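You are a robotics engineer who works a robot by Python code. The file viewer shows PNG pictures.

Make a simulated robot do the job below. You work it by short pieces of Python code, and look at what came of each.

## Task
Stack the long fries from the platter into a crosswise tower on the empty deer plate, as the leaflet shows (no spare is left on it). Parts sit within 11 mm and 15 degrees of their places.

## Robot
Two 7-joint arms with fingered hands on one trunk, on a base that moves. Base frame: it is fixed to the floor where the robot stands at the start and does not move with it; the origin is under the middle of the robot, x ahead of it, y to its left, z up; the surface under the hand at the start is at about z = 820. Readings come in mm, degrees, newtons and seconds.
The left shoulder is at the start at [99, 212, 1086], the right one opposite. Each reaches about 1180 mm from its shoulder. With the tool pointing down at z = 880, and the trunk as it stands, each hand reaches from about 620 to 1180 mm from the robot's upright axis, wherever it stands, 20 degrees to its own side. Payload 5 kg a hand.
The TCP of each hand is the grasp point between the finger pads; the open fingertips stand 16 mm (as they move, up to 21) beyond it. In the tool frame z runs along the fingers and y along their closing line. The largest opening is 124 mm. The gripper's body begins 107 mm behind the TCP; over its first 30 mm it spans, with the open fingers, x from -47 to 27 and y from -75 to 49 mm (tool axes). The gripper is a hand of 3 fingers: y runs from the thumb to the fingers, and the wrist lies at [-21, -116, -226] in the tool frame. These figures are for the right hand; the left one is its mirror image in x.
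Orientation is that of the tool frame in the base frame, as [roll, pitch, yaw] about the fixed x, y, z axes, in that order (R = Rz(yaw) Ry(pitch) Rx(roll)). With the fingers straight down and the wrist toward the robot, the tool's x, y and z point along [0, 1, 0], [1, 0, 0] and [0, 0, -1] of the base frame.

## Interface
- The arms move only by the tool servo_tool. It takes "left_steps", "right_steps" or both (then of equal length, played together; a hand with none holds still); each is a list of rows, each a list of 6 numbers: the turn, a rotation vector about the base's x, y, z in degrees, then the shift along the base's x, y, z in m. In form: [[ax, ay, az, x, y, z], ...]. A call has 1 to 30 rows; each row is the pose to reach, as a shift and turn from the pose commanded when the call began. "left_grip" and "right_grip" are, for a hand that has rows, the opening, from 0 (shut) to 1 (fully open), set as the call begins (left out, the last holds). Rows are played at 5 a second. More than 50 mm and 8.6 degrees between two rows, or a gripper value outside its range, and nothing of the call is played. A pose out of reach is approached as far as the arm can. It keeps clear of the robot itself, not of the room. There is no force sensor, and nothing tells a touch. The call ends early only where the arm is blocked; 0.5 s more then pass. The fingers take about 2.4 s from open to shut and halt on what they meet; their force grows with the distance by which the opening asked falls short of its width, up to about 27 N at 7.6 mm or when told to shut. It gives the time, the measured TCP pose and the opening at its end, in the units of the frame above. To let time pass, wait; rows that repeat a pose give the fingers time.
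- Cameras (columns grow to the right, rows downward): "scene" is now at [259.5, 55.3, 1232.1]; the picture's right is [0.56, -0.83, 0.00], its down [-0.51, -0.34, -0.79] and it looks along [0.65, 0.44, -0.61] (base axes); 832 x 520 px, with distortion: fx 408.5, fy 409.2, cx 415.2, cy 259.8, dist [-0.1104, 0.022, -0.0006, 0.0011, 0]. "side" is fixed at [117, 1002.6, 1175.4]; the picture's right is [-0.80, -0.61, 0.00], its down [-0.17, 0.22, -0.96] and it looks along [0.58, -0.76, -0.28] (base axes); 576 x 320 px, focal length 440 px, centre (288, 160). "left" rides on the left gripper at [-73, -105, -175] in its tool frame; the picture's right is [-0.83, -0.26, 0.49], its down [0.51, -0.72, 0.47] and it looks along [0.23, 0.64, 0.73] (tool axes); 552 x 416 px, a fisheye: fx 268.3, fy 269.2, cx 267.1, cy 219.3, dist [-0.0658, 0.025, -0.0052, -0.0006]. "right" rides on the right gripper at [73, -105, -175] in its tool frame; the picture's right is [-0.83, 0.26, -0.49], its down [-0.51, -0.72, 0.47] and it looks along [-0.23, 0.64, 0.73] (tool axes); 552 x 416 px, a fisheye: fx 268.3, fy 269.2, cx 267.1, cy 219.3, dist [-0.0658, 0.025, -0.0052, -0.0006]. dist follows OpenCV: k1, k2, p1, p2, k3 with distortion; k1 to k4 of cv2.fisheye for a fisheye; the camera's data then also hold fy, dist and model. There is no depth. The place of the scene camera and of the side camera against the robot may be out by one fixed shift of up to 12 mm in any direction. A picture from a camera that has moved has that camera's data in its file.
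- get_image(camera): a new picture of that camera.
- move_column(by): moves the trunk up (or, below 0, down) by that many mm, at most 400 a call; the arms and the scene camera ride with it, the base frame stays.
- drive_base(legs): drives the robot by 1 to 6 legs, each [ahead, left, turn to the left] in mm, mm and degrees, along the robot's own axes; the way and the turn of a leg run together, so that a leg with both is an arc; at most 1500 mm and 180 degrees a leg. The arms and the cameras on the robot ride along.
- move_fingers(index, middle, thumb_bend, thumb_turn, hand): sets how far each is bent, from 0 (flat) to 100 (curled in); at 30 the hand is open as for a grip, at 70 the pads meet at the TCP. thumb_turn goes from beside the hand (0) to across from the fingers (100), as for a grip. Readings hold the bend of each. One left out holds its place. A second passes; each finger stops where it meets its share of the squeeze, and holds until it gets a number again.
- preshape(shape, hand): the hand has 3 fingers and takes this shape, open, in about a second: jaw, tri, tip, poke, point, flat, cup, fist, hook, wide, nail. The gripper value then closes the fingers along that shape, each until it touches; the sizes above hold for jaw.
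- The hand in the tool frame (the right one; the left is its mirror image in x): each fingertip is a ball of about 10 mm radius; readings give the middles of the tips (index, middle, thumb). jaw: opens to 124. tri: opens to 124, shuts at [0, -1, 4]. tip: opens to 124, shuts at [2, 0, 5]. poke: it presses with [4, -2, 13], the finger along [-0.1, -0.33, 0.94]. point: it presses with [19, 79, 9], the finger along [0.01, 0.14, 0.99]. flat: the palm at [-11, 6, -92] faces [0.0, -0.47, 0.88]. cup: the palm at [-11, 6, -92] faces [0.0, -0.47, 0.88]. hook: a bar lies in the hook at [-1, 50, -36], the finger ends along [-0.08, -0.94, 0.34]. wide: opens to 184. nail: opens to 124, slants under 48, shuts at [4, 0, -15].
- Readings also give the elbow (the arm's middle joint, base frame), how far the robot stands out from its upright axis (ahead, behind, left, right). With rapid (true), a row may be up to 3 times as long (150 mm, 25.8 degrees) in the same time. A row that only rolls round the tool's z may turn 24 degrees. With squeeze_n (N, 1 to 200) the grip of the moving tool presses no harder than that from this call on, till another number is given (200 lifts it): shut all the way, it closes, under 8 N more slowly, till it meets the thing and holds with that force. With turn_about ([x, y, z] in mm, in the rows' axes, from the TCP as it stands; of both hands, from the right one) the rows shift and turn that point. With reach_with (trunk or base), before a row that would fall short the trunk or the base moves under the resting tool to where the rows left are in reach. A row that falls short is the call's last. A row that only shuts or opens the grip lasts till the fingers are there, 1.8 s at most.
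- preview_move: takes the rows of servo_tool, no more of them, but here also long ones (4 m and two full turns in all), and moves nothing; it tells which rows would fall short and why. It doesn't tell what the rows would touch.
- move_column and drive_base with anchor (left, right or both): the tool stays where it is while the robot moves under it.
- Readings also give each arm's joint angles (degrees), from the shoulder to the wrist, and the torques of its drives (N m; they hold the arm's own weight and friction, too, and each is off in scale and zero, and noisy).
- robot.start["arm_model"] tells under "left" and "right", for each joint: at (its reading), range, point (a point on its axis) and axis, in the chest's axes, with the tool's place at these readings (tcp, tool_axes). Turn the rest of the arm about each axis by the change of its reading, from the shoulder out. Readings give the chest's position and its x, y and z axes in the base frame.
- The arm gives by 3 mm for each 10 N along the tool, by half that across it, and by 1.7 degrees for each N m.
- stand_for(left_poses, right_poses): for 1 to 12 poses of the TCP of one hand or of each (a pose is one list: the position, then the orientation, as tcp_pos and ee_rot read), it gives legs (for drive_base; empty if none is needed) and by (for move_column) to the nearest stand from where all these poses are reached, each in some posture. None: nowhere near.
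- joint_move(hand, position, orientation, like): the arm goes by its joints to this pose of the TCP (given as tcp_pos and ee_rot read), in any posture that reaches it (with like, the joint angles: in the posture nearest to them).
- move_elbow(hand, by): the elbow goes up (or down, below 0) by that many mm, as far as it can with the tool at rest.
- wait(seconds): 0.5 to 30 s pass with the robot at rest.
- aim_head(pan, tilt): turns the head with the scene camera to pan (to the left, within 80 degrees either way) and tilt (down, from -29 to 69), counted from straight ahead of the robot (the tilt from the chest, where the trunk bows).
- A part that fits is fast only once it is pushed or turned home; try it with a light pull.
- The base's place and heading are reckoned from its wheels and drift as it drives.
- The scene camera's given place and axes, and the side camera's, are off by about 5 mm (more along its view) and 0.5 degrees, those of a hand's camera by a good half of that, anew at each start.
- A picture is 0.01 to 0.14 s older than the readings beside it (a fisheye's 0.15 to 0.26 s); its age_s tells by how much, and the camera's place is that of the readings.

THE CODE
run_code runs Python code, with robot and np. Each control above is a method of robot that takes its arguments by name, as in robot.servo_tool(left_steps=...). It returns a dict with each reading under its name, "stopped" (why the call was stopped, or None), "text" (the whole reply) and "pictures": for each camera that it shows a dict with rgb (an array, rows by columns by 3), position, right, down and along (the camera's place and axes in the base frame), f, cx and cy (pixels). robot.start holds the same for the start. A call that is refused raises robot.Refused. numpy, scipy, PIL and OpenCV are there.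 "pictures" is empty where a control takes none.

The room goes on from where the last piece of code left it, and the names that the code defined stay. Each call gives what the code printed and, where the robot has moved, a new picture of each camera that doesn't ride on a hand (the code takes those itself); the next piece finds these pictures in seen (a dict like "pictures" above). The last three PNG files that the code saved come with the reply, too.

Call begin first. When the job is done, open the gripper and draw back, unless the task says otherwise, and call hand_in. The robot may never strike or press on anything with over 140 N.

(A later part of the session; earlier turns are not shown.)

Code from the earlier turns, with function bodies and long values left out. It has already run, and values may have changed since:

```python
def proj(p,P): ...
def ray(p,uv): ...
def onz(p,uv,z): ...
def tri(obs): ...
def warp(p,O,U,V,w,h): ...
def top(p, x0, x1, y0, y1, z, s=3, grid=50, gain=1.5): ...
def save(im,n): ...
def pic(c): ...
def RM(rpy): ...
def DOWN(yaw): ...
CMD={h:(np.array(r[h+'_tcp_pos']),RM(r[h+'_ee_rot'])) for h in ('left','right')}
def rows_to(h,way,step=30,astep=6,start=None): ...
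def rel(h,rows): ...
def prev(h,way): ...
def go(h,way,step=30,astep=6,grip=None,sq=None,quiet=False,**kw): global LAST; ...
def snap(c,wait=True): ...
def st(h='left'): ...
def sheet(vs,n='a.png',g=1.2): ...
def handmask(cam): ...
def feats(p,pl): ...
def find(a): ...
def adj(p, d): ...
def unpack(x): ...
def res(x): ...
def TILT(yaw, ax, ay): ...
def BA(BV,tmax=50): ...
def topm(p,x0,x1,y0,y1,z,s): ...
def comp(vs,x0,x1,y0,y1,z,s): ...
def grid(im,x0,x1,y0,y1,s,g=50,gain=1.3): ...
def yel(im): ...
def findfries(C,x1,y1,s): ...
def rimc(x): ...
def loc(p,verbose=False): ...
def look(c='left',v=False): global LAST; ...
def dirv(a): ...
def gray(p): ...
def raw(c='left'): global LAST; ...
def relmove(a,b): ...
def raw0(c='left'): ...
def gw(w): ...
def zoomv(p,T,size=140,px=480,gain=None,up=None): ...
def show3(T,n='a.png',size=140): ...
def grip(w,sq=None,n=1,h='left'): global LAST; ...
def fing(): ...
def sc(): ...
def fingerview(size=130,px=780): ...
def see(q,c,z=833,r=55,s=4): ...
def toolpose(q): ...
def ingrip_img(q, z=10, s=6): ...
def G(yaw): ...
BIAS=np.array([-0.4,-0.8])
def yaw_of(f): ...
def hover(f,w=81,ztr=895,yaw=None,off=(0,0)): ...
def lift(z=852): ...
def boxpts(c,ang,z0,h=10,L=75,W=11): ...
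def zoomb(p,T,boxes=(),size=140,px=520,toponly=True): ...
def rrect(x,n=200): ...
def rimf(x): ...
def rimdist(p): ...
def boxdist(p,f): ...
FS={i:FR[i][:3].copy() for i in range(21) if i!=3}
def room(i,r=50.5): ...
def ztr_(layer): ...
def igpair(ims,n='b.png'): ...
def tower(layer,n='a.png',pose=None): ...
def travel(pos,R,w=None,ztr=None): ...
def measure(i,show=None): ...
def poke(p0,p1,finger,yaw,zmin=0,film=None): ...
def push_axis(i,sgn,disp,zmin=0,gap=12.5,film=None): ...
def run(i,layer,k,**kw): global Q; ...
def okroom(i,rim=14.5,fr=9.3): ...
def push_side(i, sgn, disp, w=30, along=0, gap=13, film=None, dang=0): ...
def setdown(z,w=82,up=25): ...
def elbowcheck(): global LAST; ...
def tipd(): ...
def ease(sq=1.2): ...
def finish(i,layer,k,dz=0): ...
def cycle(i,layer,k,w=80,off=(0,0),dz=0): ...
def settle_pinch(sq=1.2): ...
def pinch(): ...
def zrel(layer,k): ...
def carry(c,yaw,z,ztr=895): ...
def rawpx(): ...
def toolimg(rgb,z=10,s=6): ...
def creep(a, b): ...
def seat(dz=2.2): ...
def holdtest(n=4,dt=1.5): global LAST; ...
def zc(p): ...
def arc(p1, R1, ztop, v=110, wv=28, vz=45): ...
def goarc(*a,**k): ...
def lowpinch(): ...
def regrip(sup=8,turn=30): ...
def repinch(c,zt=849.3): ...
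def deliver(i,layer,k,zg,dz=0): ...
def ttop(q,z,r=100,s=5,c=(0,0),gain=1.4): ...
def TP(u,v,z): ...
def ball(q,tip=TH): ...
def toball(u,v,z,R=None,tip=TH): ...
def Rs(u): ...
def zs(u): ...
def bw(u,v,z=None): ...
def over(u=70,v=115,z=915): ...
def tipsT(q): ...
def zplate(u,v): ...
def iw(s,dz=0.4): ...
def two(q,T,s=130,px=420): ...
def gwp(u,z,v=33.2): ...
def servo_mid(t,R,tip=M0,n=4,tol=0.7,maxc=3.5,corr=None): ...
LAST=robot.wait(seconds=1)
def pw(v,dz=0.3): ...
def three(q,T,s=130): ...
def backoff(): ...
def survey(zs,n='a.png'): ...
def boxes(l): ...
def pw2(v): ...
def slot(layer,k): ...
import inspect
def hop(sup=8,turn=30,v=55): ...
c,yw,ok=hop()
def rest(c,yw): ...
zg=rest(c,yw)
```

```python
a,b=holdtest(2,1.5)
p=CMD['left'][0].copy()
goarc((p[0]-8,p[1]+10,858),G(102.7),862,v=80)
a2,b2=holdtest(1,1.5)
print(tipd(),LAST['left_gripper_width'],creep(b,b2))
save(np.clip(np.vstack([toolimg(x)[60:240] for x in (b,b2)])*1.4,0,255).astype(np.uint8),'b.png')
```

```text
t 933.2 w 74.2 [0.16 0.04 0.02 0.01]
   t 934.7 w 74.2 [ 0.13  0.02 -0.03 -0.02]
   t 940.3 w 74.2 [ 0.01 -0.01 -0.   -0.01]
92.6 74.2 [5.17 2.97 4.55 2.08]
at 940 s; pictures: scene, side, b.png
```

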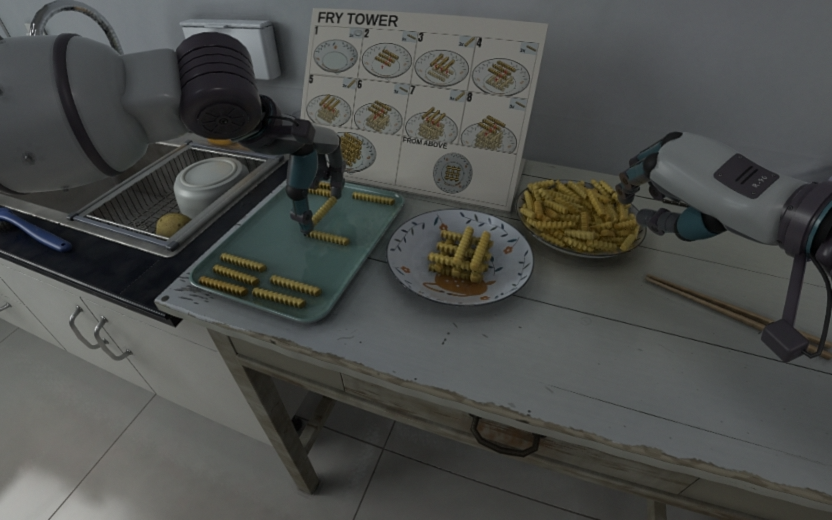

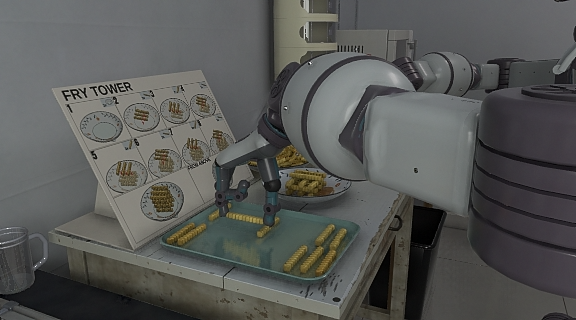

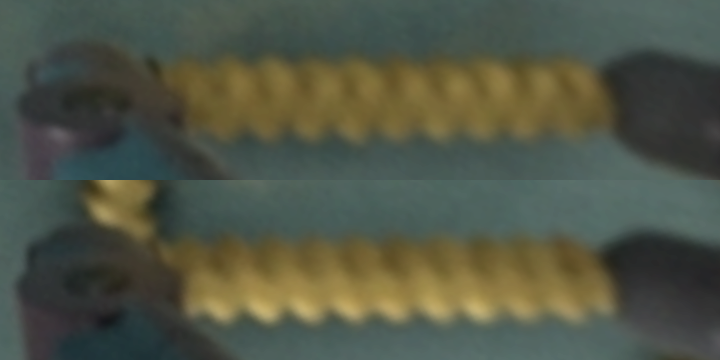

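```python
print(deliver(17,4,1,zg)); ql,qs,qr=tower(4)
```

```text
over [657.4, 255.6, 876.9] w 74.2 944.6
  down [655.5, 255.0, 872.2] cmd [655.32 254.13 871.9 ] w 74.2 945.6
True
at 951 s; pictures: scene, side, c.png, a.png
```

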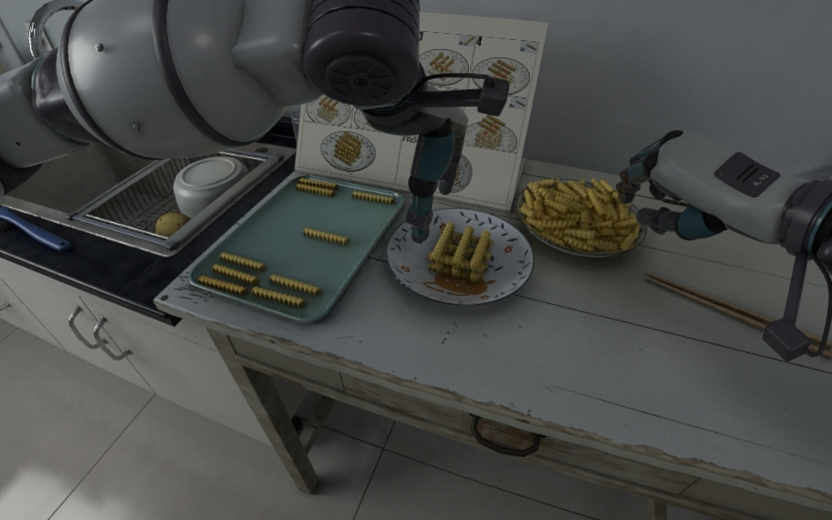

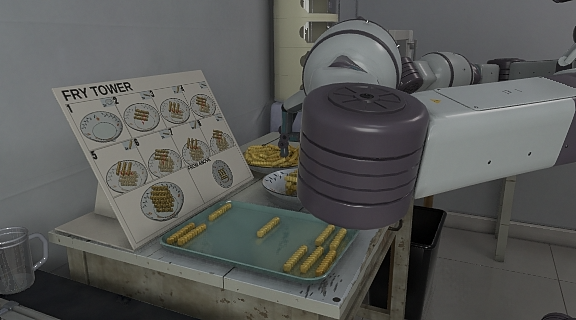

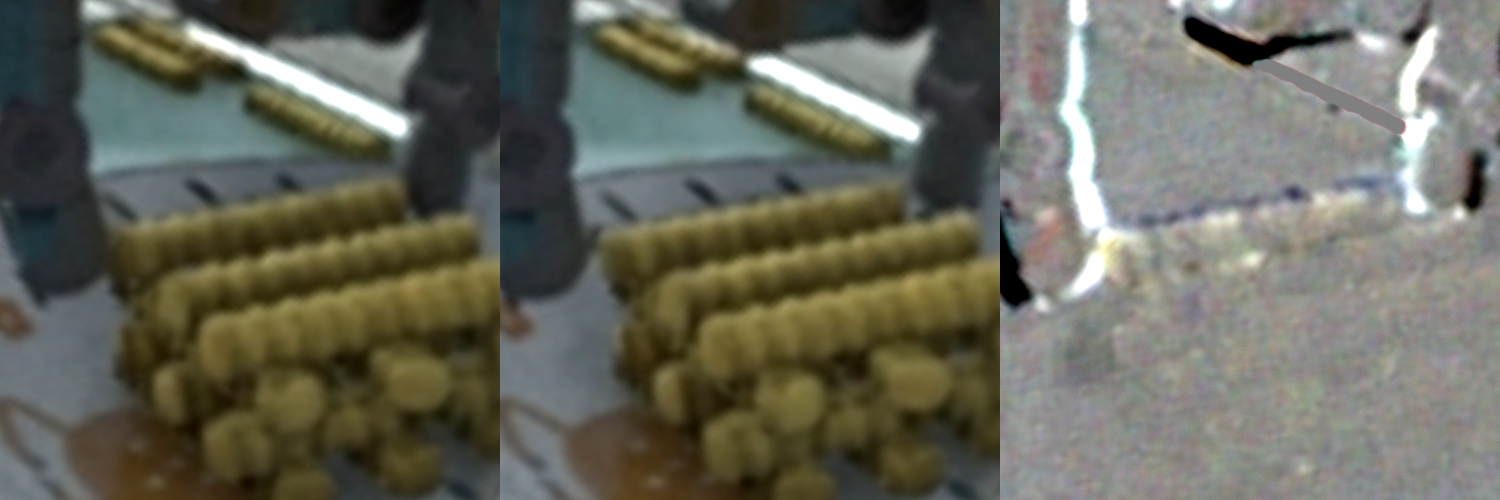

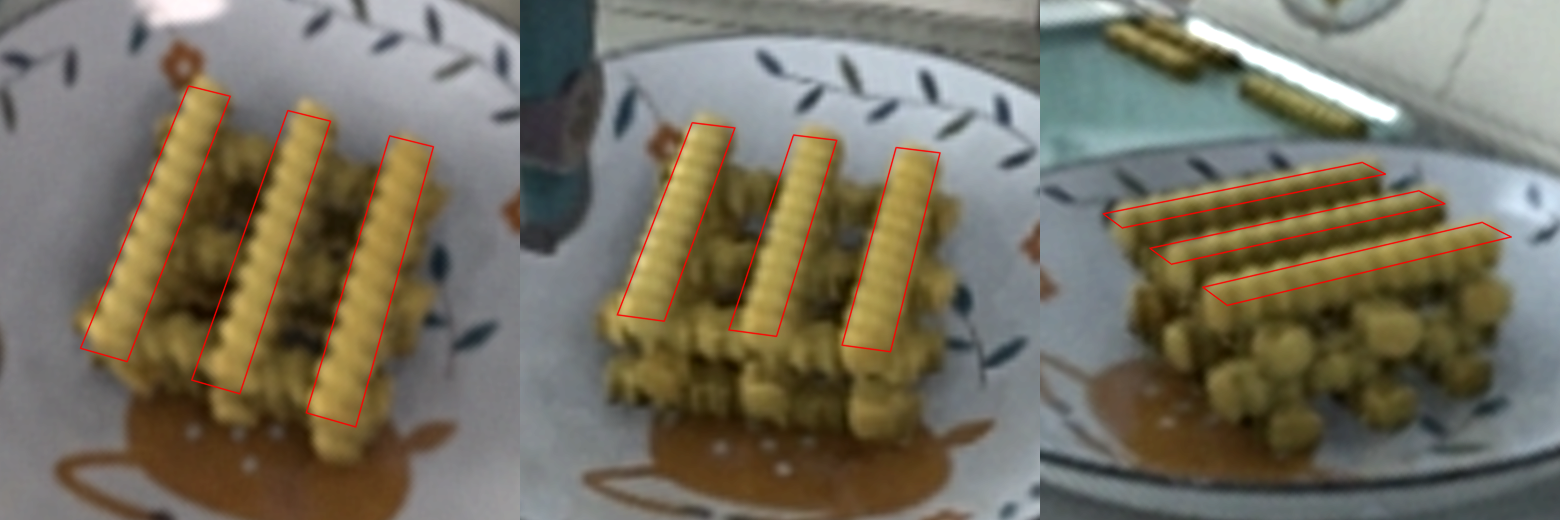

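```python
for i in FS: print(i,FS[i],room(i))
print(CMD['left'][0],LAST['left_elbow'])
q=measure(1,'a.png')
```

```text
0 [473.71 399.14 105.12] ['idx rim 25 fry 19.5(1)', 'thb rim 23 fry -0.1(11)']
1 [501.97 396.38 102.27] ['idx rim 18 fry 29.5(0)', 'thb rim 53 fry 8.4(12)']
8 [603.71 431.77 102.52] ['idx rim 31 fry 99.0(-1)', 'thb rim 93 fry 87.7(13)']
10 [727.59 433.67 104.88] ['idx rim 7 fry 99.0(-1)', 'thb rim 32 fry 20.9(19)']
11 [446.57 480.68 104.33] ['idx rim 18 fry 0.1(0)', 'thb rim 5 fry 26.4(12)']
12 [470.71 483.4  100.7 ] ['idx rim 39 fry 8.8(1)', 'thb rim 15 fry 19.6(13)']
13 [494.19 495.57 102.3 ] ['idx rim 66 fry 13.3(1)', 'thb rim 8 fry 27.6(12)']
19 [692.82 537.06 102.73] ['idx rim 42 fry 21.2(10)', 'thb rim 8 fry 15.5(20)']
20 [711.84 546.9  105.56] ['idx rim 18 fry 19.3(19)', 'thb rim 2 fry 22.3(19)']
[638.26 261.45 928.3 ] [311.6, 640.5, 1065.5]
  seen 1 [501.94 396.75 102.6   76.79  10.83] was [501.97 396.38 102.27] n 93
   ['idx rim 18 fry 29.5(0)', 'thb rim 52 fry 8.0(12)']
at 956 s; pictures: scene, side, a.png
```

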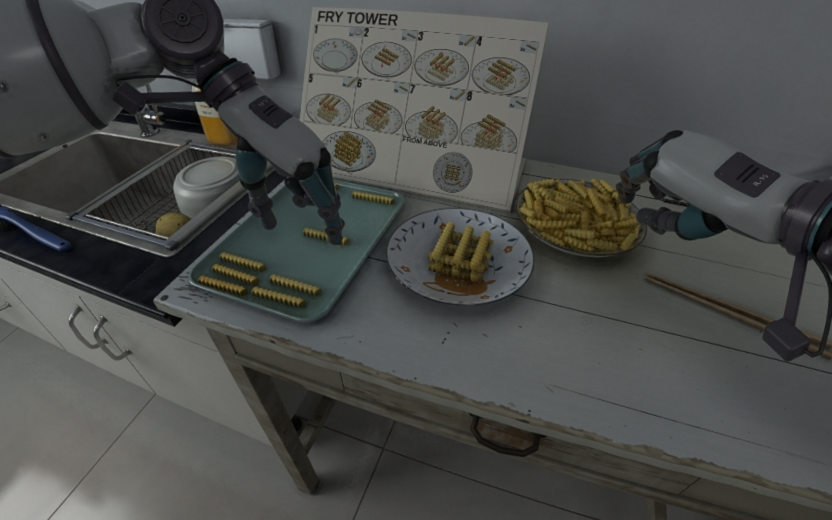

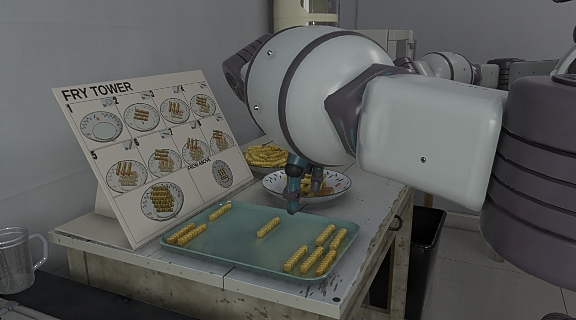

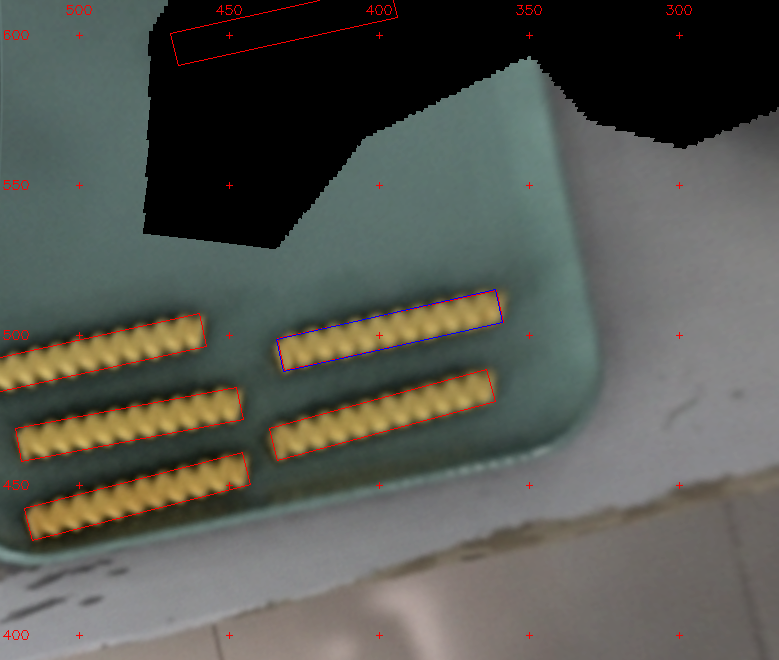

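```python
f=FS[1];yw=yaw_of(f);n=dirv(yw)[:2];d=dirv(yw-90)[:2]
hover(f,w=80,off=n*4.5+d*0.8)
c=f[:2]+BIAS+d*0.8
go('left',[((*(c+n*4.5),845),None,5),((*(c+n*4.5),841.2),None,2)],quiet=True);print(LAST['left_tcp_pos'],CMD['left'][0])
go('left',[((*(c+n*0.4),841.2),None,1.5)],quiet=True);print(LAST['left_tcp_pos'],CMD['left'][0])
i0=rawpx();s0=sc()
ok=lowpinch(); print(ok, LAST['left_tcp_pos'], LAST['left_gripper_width'], tipd())
save(np.vstack([np.clip(toolimg(x)[0:300]*1.5,0,255).astype(np.uint8) for x in (i0,rawpx())]),'a.png')
```

```text
[507.0, 396.7, 841.9] [506.11 396.15 841.2 ]
[502.5, 397.4, 841.5] [502.11 395.26 841.2 ]
  seat z 841.8 -> 841.5 w 74.2 -> 74.1 tips 93.2
   t 966.7 w 74.1 [ 0.14  0.02 -0.02  0.01]
  lift shift [-0.18 -0.18 -0.32 -0.23] tips 93.2
  weak hold
False [502.5, 396.4, 841.1] 80.4 100.4
at 969 s; pictures: scene, side, a.png
```

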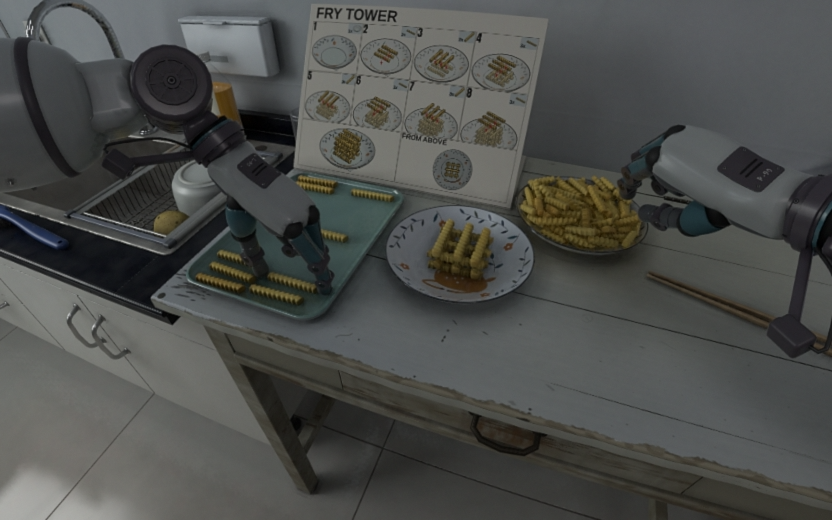

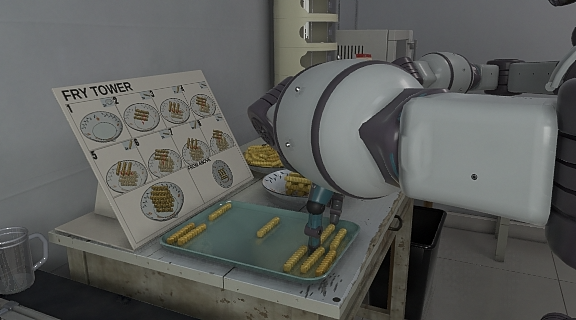

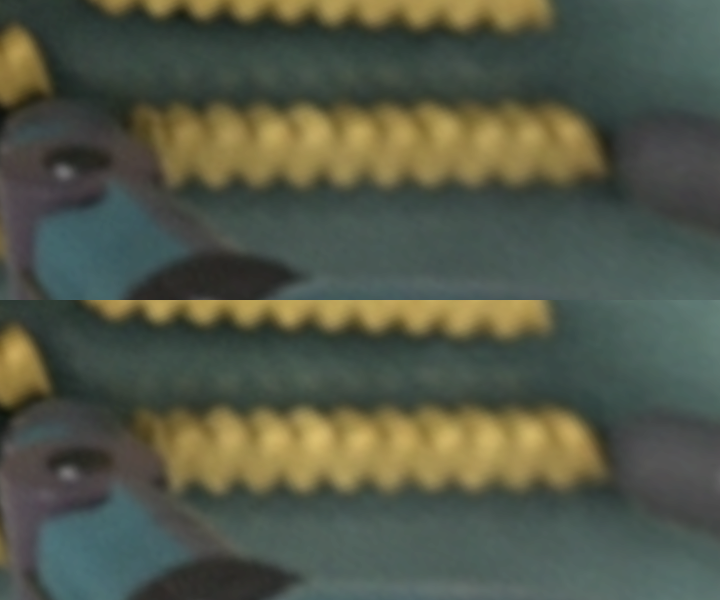

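```python
def lowpinch(thr=0.06):
    for attempt in range(3):
        p=CMD['left'][0]
        go('left',[((p[0],p[1],min(845,p[2]+1)),None,5),((p[0],p[1],840.6+0.4*attempt),None,2)],quiet=True);grip(60,1.2,n=7)
        if tipd()<96.5:
            seat();i0=rawpx();go('left',[((p[0],p[1],842),None,1.8),((p[0],p[1],845),None,1.5)],quiet=True)
            a,b=holdtest(1,1.5);c=creep(i0,b);cr=np.abs(creep(a,b)).max();print('  lift shift',c,'tips',round(tipd(),1))
            if cr>thr and tipd()>90.5:
                a,b=holdtest(1,2.0);cr=np.abs(creep(a,b)).max()
            if np.abs(c).max()<0.8 and cr<thr and tipd()>90.5: return True
            print('  weak hold');go('left',[((p[0],p[1],841.5),None,2)],quiet=True);grip(80,n=4);return False
        print('  halted');grip(80,n=2);go('left',[((p[0],p[1],846),None,3)],quiet=True)
    return False
p=CMD['left'][0]
go('left',[((*(p[:2]-n*0.6),842),None,1.5)],quiet=True)
ok=lowpinch(); print(ok, LAST['left_tcp_pos'], LAST['left_gripper_width'], tipd())
save(np.vstack([np.clip(toolimg(x)[0:300]*1.5,0,255).astype(np.uint8) for x in (rawpx(),)]),'a.png')
if ok:
    c,yw,ok=hop(); print(ok)
```

```text
seat z 841.4 -> 840.9 w 74.2 -> 74.1 tips 94.5
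   t 976.1 w 73.7 [-0.21 -0.16 -0.37 -0.09]
  lift shift [-0.84 -0.5  -0.91 -0.51] tips 94.5
   t 978.6 w 73.4 [-0.47  0.04 -0.01  0.11]
  weak hold
False [502.8, 396.8, 841.8] 81.9 101.69999999999999
at 981 s; pictures: scene, side, a.png
```

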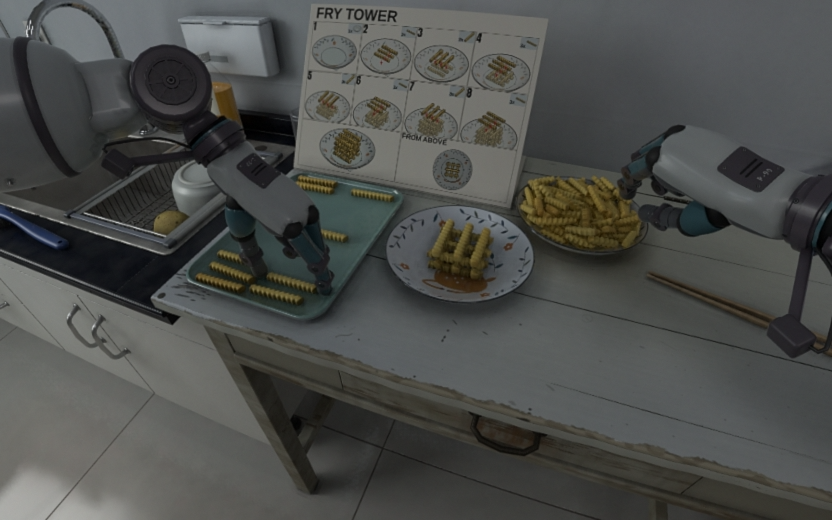

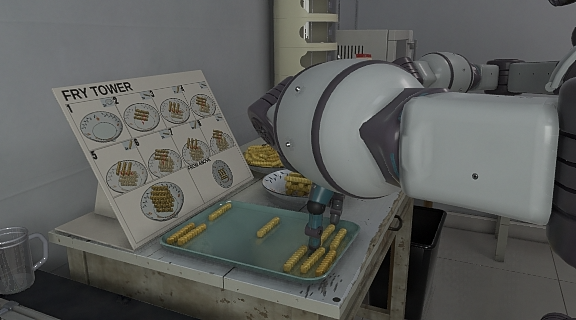

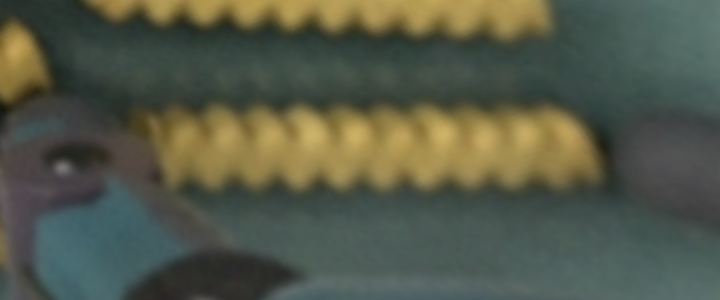

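```python
def slide(i,dxy,w=80):
    p=CMD['left'][0]
    go('left',[((p[0],p[1],840.8),None,1.5)],quiet=True);grip(60,1.2,n=7);t0=tipd()
    q=p[:2]+dxy
    go('left',[((p[0],p[1],842),None,1.5),((*q,842),None,5),((*q,841),None,1)],quiet=True);print('  slide tips',t0,tipd(),LAST['left_tcp_pos'])
    grip(w,n=4);go('left',[((*q,848),None,3),((*q,868),None,10)],quiet=True)
    FS[i]=np.r_[FS[i][:2]+dxy,FS[i][2]]
slide(1,n*38-d*8)
q=measure(1,'a.png')
```

```text
slide tips 92.3 92.8 [537.8, 411.4, 841.0]
  seen 1 [537.07 412.35 102.88  76.28  10.83] was [537.28 412.85 102.6 ] n 112
   ['idx rim 26 fry 59.5(0)', 'thb rim 90 fry 18.3(13)']
at 991 s; pictures: scene, side, a.png
```

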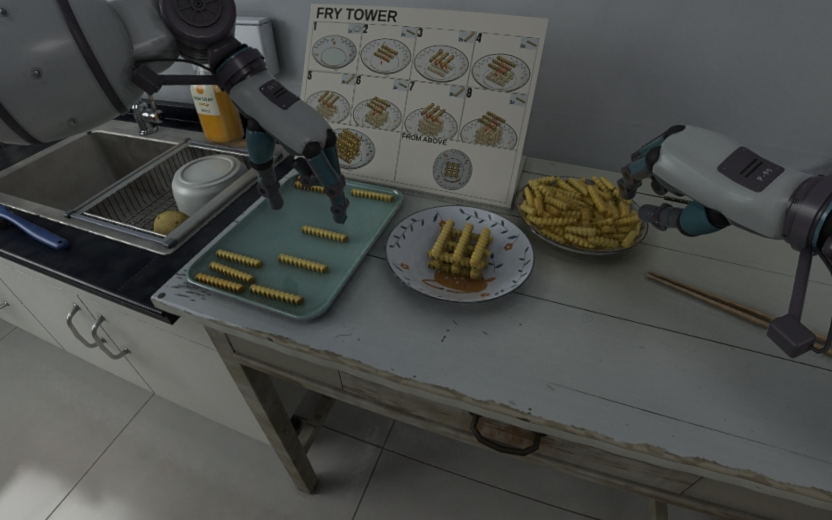

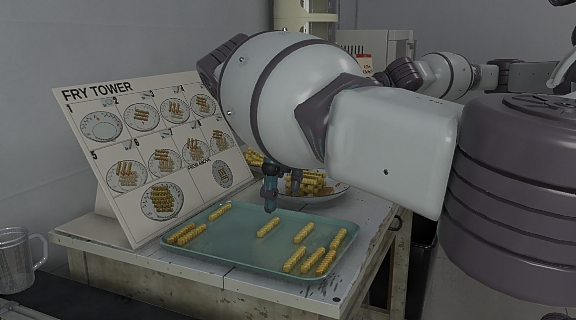

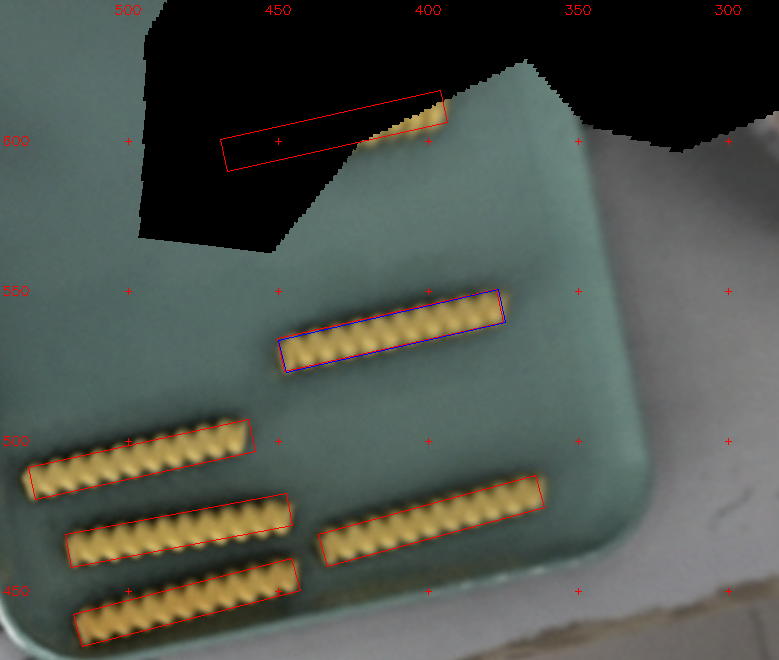

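```python
hover(FS[1]); ok=lowpinch(); print(ok, LAST['left_tcp_pos'], LAST['left_gripper_width'], tipd())
save(np.vstack([np.clip(toolimg(x)[0:300]*1.5,0,255).astype(np.uint8) for x in (rawpx(),)]),'a.png')
if ok:
    c,yw,ok=hop(); print(ok)
```

```text
seat z 842.1 -> 841.6 w 74.7 -> 73.6 tips 92.6
   t 1000.2 w 73.5 [0.77 0.04 0.27 0.05]
  lift shift [ 0.22 -0.16 -0.12 -0.18] tips 92.6
   t 1002.7 w 73.5 [ 0.32  0.01  0.01 -0.02]
  weak hold
False [537.6, 413.1, 841.5] 82.0 101.80000000000001
at 1005 s; pictures: scene, side, a.png
```

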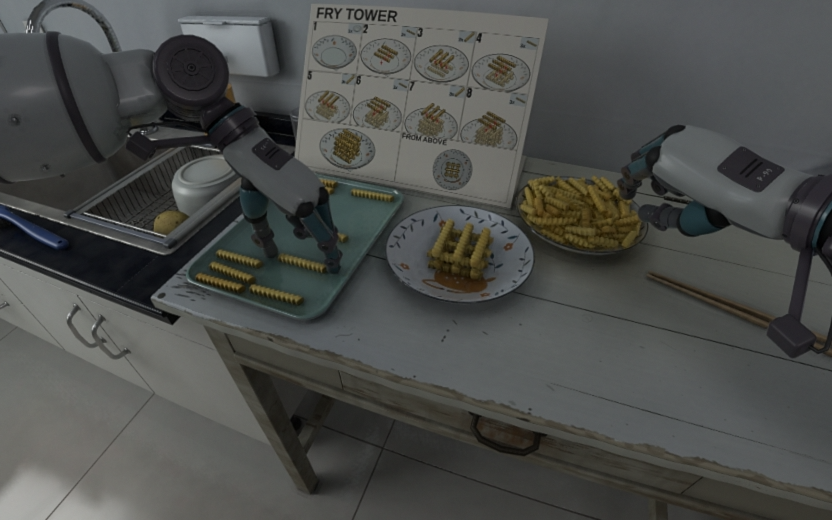

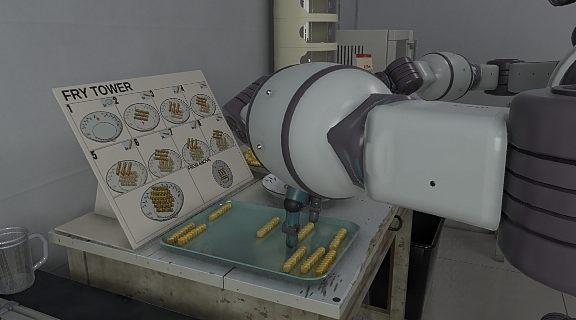

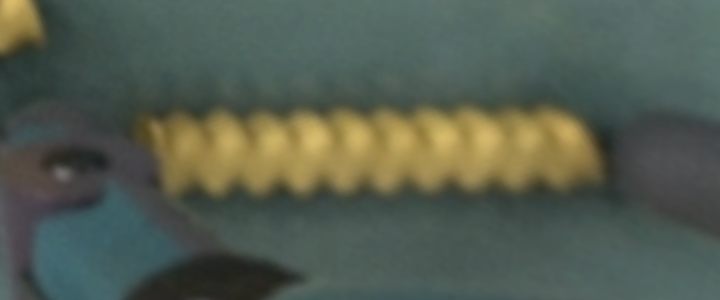

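```python
def rowpos(img):
    Y=yel(toolimg(img))>0.14;out=[]
    for c0,c1 in ((200,290),(480,570)):
        m=Y[95:205,c0:c1].mean(1);out.append(round(((np.arange(95,205)*m).sum()/max(m.sum(),1e-6)-150)/6,2))
    return out
print('open',rowpos(rawpx()))
p=CMD['left'][0]
go('left',[((*(p[:2]+n*0.7),842),None,1.5)],quiet=True)
go('left',[((*CMD['left'][0][:2],840.4),None,2)],quiet=True);i0=rawpx();print('open',rowpos(i0),LAST['left_tcp_pos'])
grip(60,1.2,n=7);i1=rawpx();print('shut',rowpos(i1),tipd())
seat(2.6);i2=rawpx();print('seated',rowpos(i2))
p=CMD['left'][0]
go('left',[((p[0],p[1],842),None,1.8),((p[0],p[1],844.5),None,1.5)],quiet=True);i3=rawpx();print('lifted',rowpos(i3))
a,b=holdtest(2,1.5);print(rowpos(b),tipd())
save(np.vstack([np.clip(toolimg(x)[60:240]*1.5,0,255).astype(np.uint8) for x in (i0,i1,i2,i3,b)]),'a.png')
```

```text
open [np.float64(0.38), np.float64(-0.46)]
open [np.float64(0.08), np.float64(-0.66)] [538.7, 412.3, 841.6]
shut [np.float64(0.73), np.float64(0.15)] 94.9
  seat z 841.7 -> 842.4 w 73.0 -> 73.1 tips 94.9
seated [np.float64(0.88), np.float64(0.3)]
lifted [np.float64(0.79), np.float64(0.37)]
   t 1012.4 w 72.7 [-0.02 -0.01 -0.54  0.03]
   t 1013.9 w 72.6 [-0.51  0.01 -0.72  0.01]
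[np.float64(0.1), np.float64(-0.46)] 94.9
at 1014 s; pictures: scene, side, a.png
```

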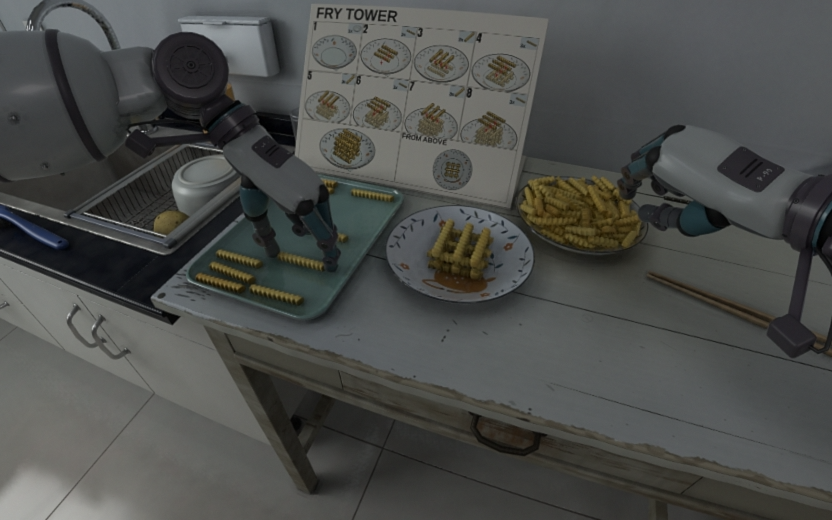

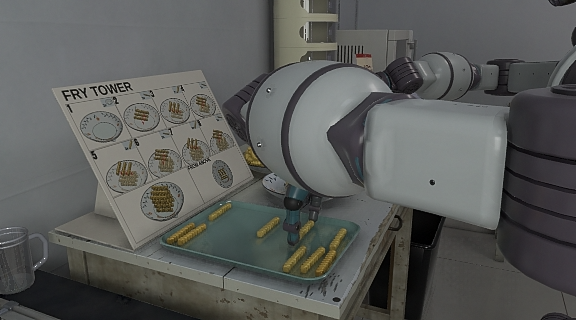

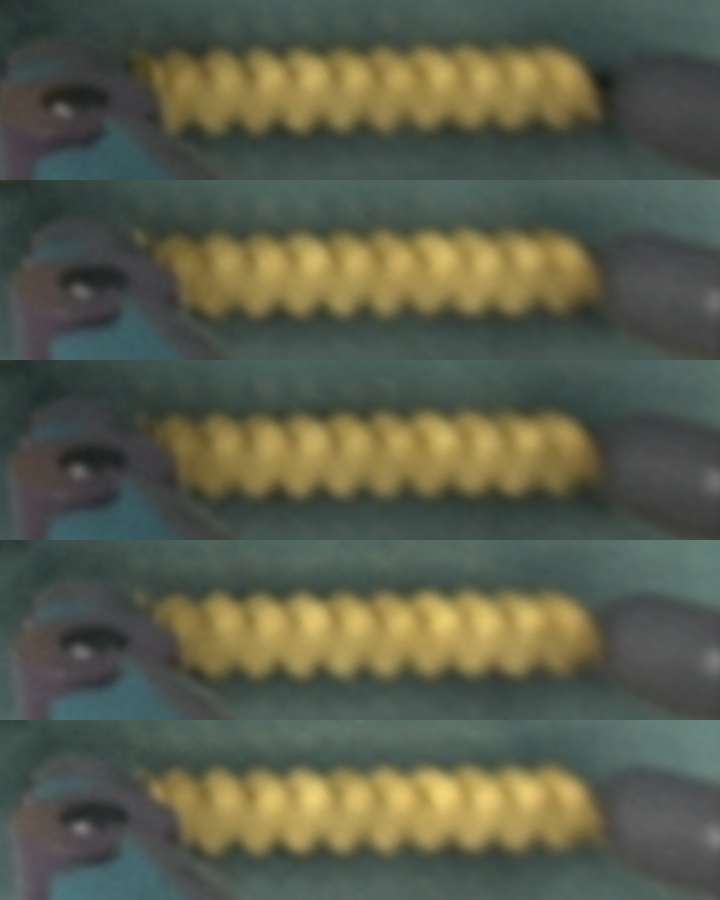

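```python
p=CMD['left'][0]
go('left',[((p[0],p[1],841.5),None,2)],quiet=True);grip(80,n=4)
def quickhop(sup=8,turn=30,v=60):
    p=CMD['left'][0]
    go('left',[((p[0],p[1],840.5),None,2)],quiet=True);i0=rawpx()
    grip(60,1.2,n=7)
    if tipd()>96.5: print('halted');grip(80,n=3);return None
    seat();w0=LAST['left_gripper_width'];i1=rawpx()
    g=FS[sup];yw=yaw_of(g)+turn;c=g[:2]+BIAS+dirv(yw-90)[:2]*1.3
    goarc((*c,854.5),G(yw),855.5,v=v,wv=24,vz=25);i2=rawpx()
    print('  top',LAST['left_tcp_pos'],'w',w0,LAST['left_gripper_width'],'tips',round(tipd(),1))
    save(np.vstack([np.clip(toolimg(x)[60:240]*1.5,0,255).astype(np.uint8) for x in (i0,i1,i2)]),'a.png')
    if w0-LAST['left_gripper_width']>3.5: print('lost');return None
    return rest(c,yw)
zg=quickhop();print(zg)
```

```text
seat z 840.7 -> 840.3 w 72.9 -> 72.4 tips 93.8
  top [605.4, 430.5, 855.4] w 72.4 72.1 tips 93.8
  rest z [606.1, 430.9, 852.3]
   t 1032.9 w 72.8 [ 0.01 -0.    0.01 -0.02]
  regrip z 848.7 tips 93.4 w 72.8 lift shift [-0.27 -0.23 -0.74 -0.13]
848.7
at 1033 s; pictures: scene, side, a.png, b.png
```

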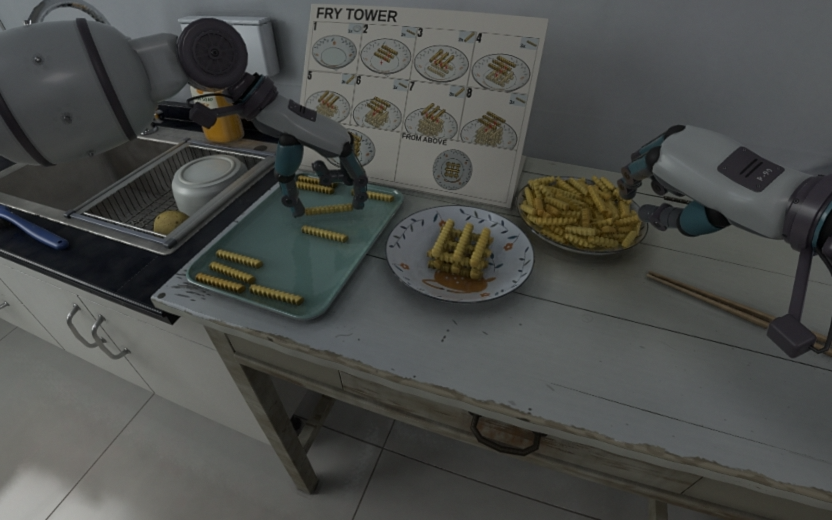

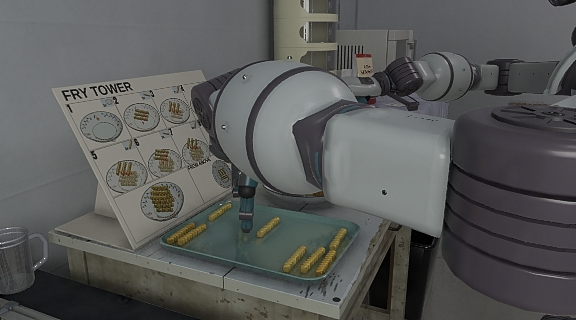

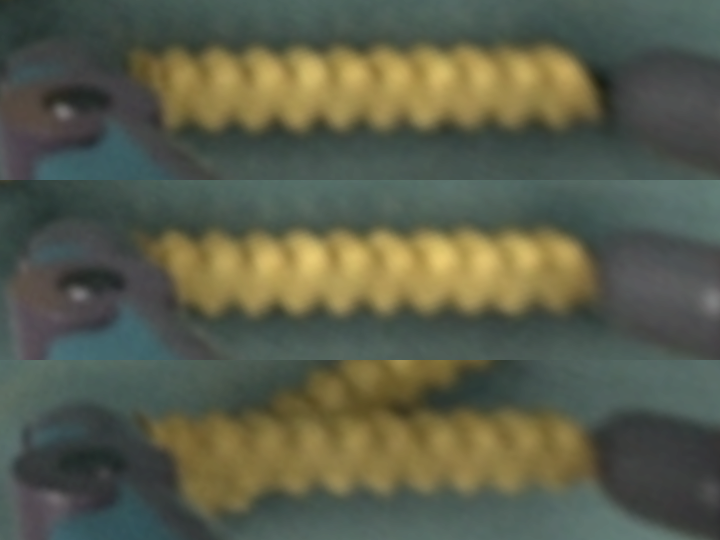

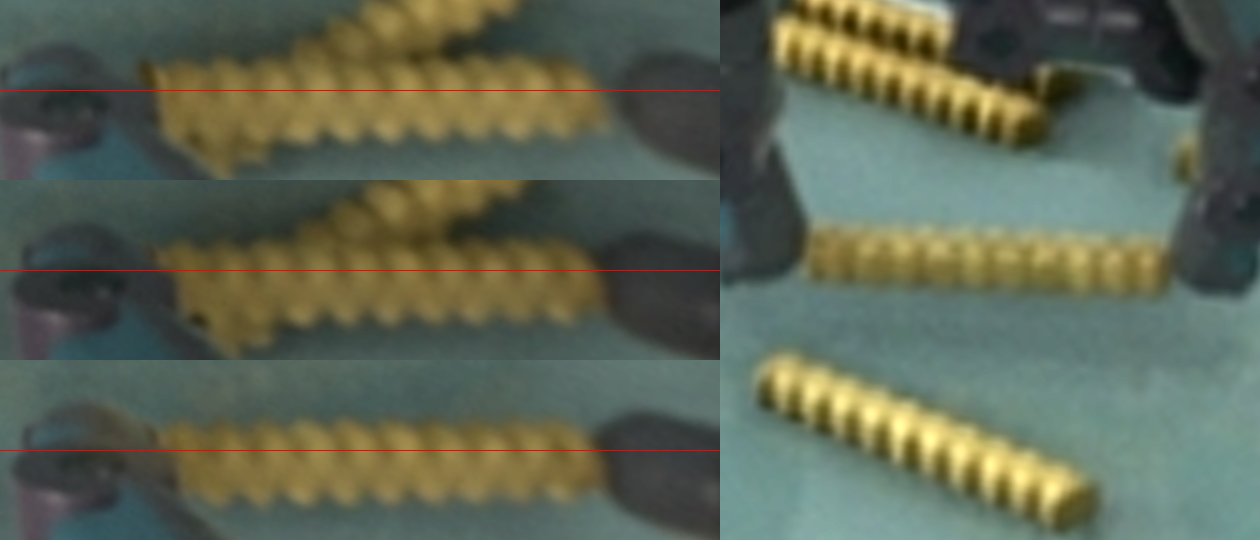

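```python
print(deliver(1,5,1,zg)); ql,qs,qr=tower(5)
```

```text
over [686.4, 234.4, 885.2] w 72.8 1037.2
  down [686.2, 233.1, 880.5] cmd [685.3  233.08 880.5 ] w 72.1 1038.5
True
at 1044 s; pictures: scene, side, c.png, a.png
```

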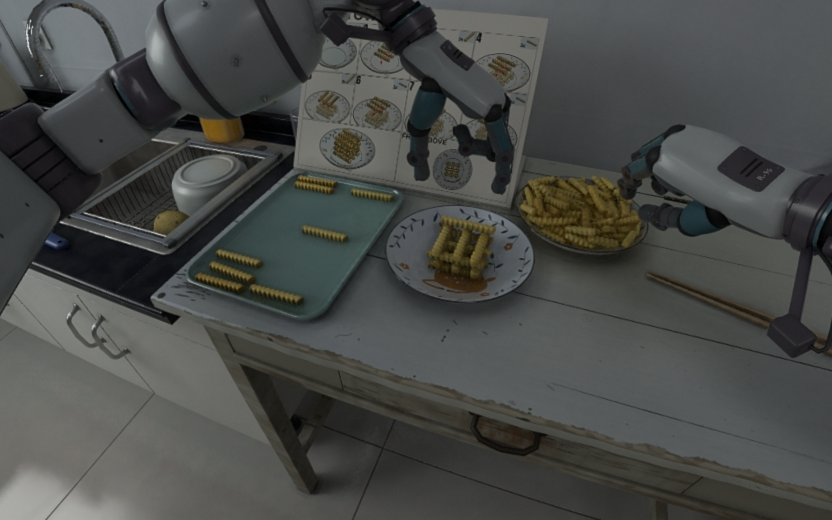

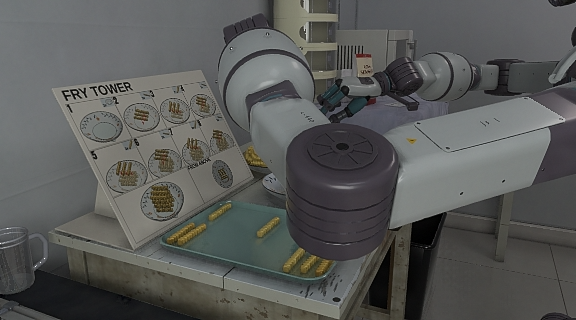

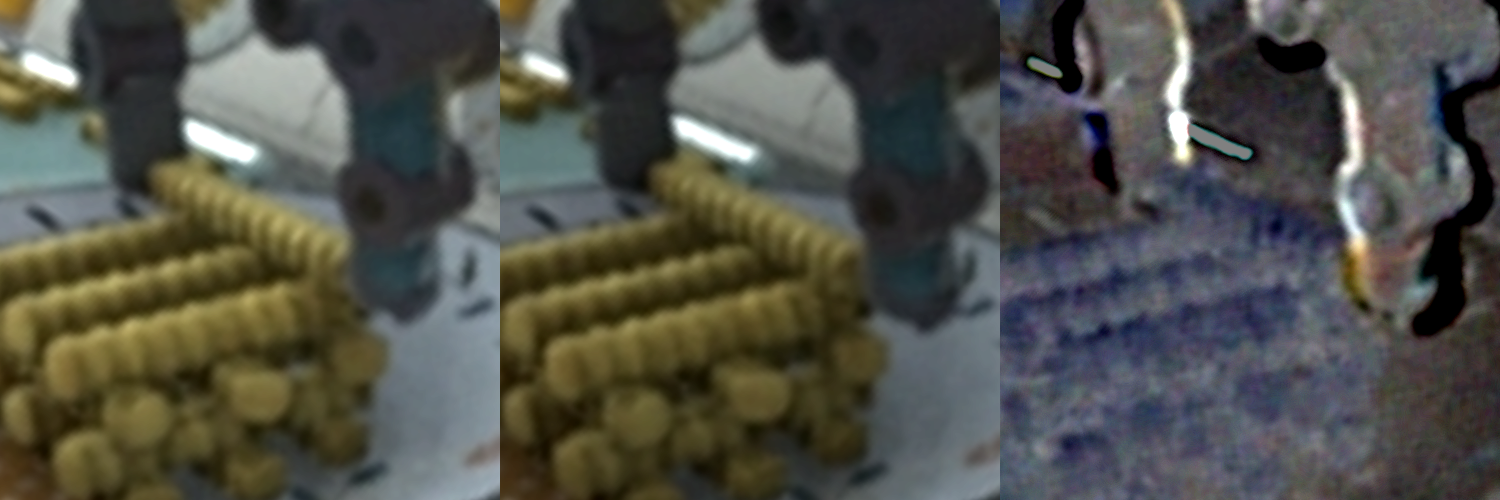

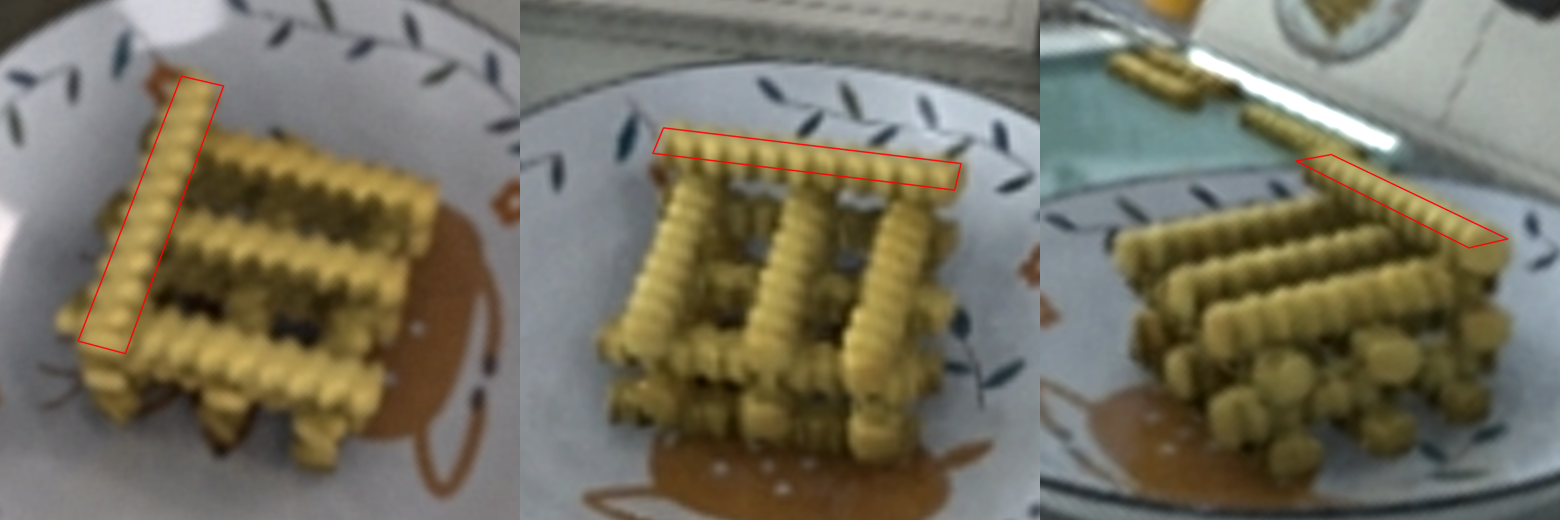

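```python
q=measure(12,'a.png')
for i in (0,11,13):
    g=see(q,FS[i]);print(i,g,FS[i])
    if 72<g[3]<80 and g[4]<13: FS[i]=g[:3].copy()
for i in FS: print(i,FS[i],room(i))
```

```text
seen 12 [469.12 484.01  99.32  77.28  11.12] was [470.71 483.4  100.7 ] n 40
   ['idx rim 37 fry 7.1(0)', 'thb rim 14 fry 20.1(13)']
0 [473.57 400.21 105.54  77.76  11.28] [473.71 399.14 105.12]
11 [446.66 480.67 104.42  76.78  10.47] [446.57 480.68 104.33]
13 [493.72 498.82 103.06  76.15  11.33] [494.19 495.57 102.3 ]
0 [473.57 400.21 105.54] ['idx rim 27 fry 96.1(12)', 'thb rim 23 fry -0.5(11)']
8 [603.71 431.77 102.52] ['idx rim 31 fry 99.0(-1)', 'thb rim 93 fry 87.0(13)']
10 [727.59 433.67 104.88] ['idx rim 7 fry 99.0(-1)', 'thb rim 32 fry 20.9(19)']
11 [446.66 480.67 104.42] ['idx rim 18 fry -0.1(0)', 'thb rim 5 fry 25.4(12)']
12 [469.12 484.01  99.32] ['idx rim 37 fry 7.2(0)', 'thb rim 14 fry 19.0(13)']
13 [493.72 498.82 103.06] ['idx rim 67 fry 24.6(12)', 'thb rim 4 fry 29.6(12)']
19 [692.82 537.06 102.73] ['idx rim 42 fry 21.2(10)', 'thb rim 8 fry 15.5(20)']
20 [711.84 546.9  105.56] ['idx rim 18 fry 19.3(19)', 'thb rim 2 fry 22.3(19)']
at 1048 s; pictures: scene, side, a.png
```

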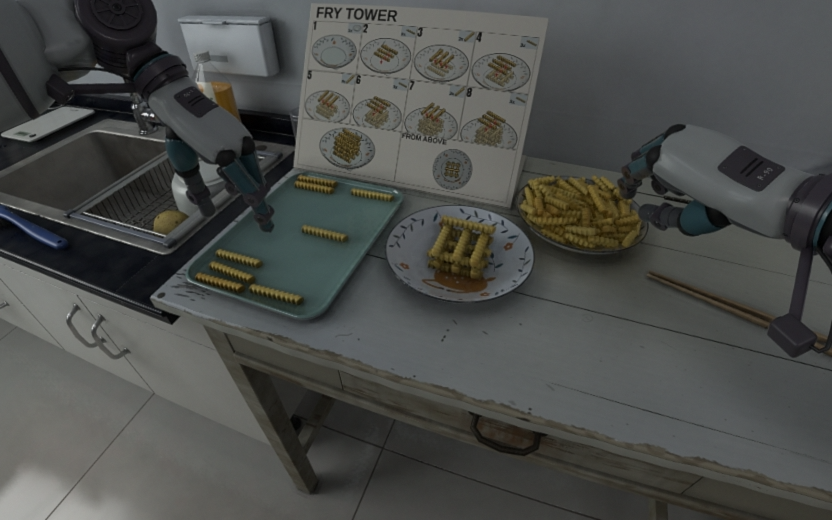

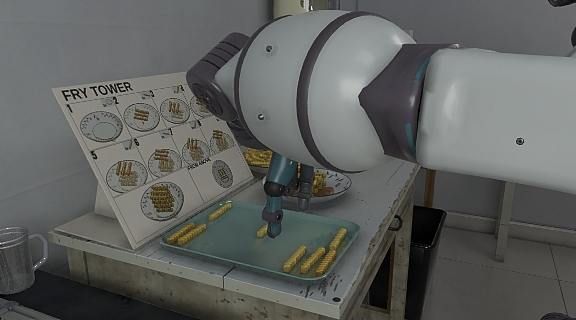

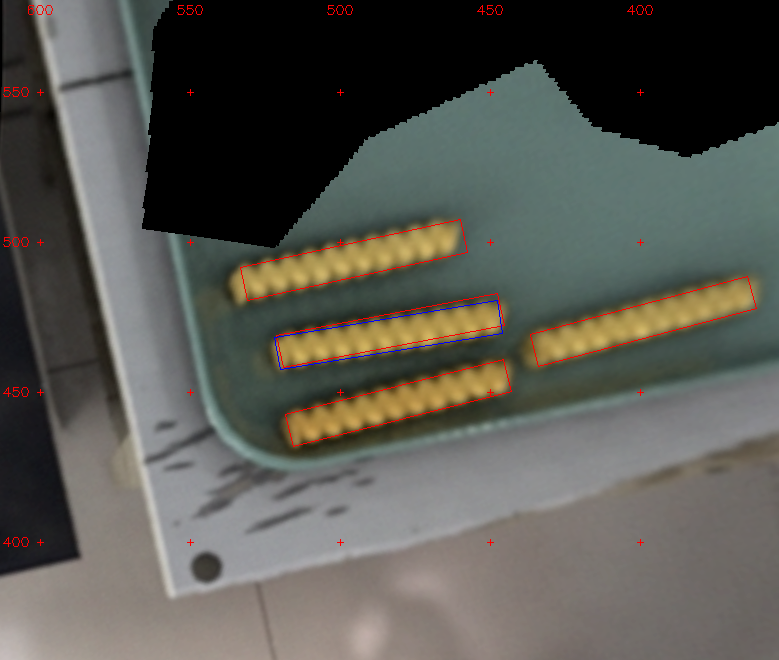

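```python
def drag(i,disp,ang=0,sgn=1,along=20,z=845.2,finger='idx',film='b.png',lat=0,yaw=None):
    # fingertip on the top of fry i; sgn +1 draws it toward the index side, ang turns the way toward the tool's +x
    f=FS[i];yw=yaw_of(f);d=dirv(yw-90)[:2];n=dirv(yw)[:2];m=d*sgn*np.cos(np.radians(ang))+n*np.sin(np.radians(ang))
    R=TILT(yw if yaw is None else yaw,-1+(7.5 if finger=='idx' else -7.5),0);tip=R.apply([0,50,5] if finger=='idx' else [0,-51.2,3.8])
    p0=f[:2]+d*along+n*lat;W=lambda p,zz:np.r_[p+BIAS,zz]-tip
    T=np.r_[f[:2]+m*disp/2,832];fl=[]
    def shot():
        if film: fl.append(np.vstack([zoomv(raw(),T,130,380),zoomv(sc(),T,130,380)]))
    travel(W(p0,z+16),R,w=80)
    go('left',[(W(p0,z+4),None,5),(W(p0,z+4),None)],quiet=True);e0=np.array(LAST['left_tcp_pos'])-CMD['left'][0];shot()
    go('left',[(W(p0,z),None,1.4),(W(p0,z),None)],quiet=True);e1=np.array(LAST['left_tcp_pos'])-CMD['left'][0];shot()
    go('left',[(W(p0+m*disp,z),None,2.5)],quiet=True);e2=np.array(LAST['left_tcp_pos'])-CMD['left'][0];shot()
    go('left',[(W(p0+m*disp,z+4),None,1.5),(W(p0+m*disp,z+20),None,8)],quiet=True);shot()
    print('  drag err',e0,e1,e2)
    if film: save(np.hstack(fl),film)
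    g=see(look('left'),np.r_[f[:2]+m*disp/2,f[2]],r=65);print('  was',f,'now',g)
    return g
g=drag(13,20,ang=10)
```

```text
drag err [ 1.06  1.52 -0.63] [0.96 0.52 0.87] [1.02 1.82 0.77]
  was [493.72 498.82 103.06] now [497.34 492.81 102.5   75.95  11.53]
at 1057 s; pictures: scene, side, b.png
```

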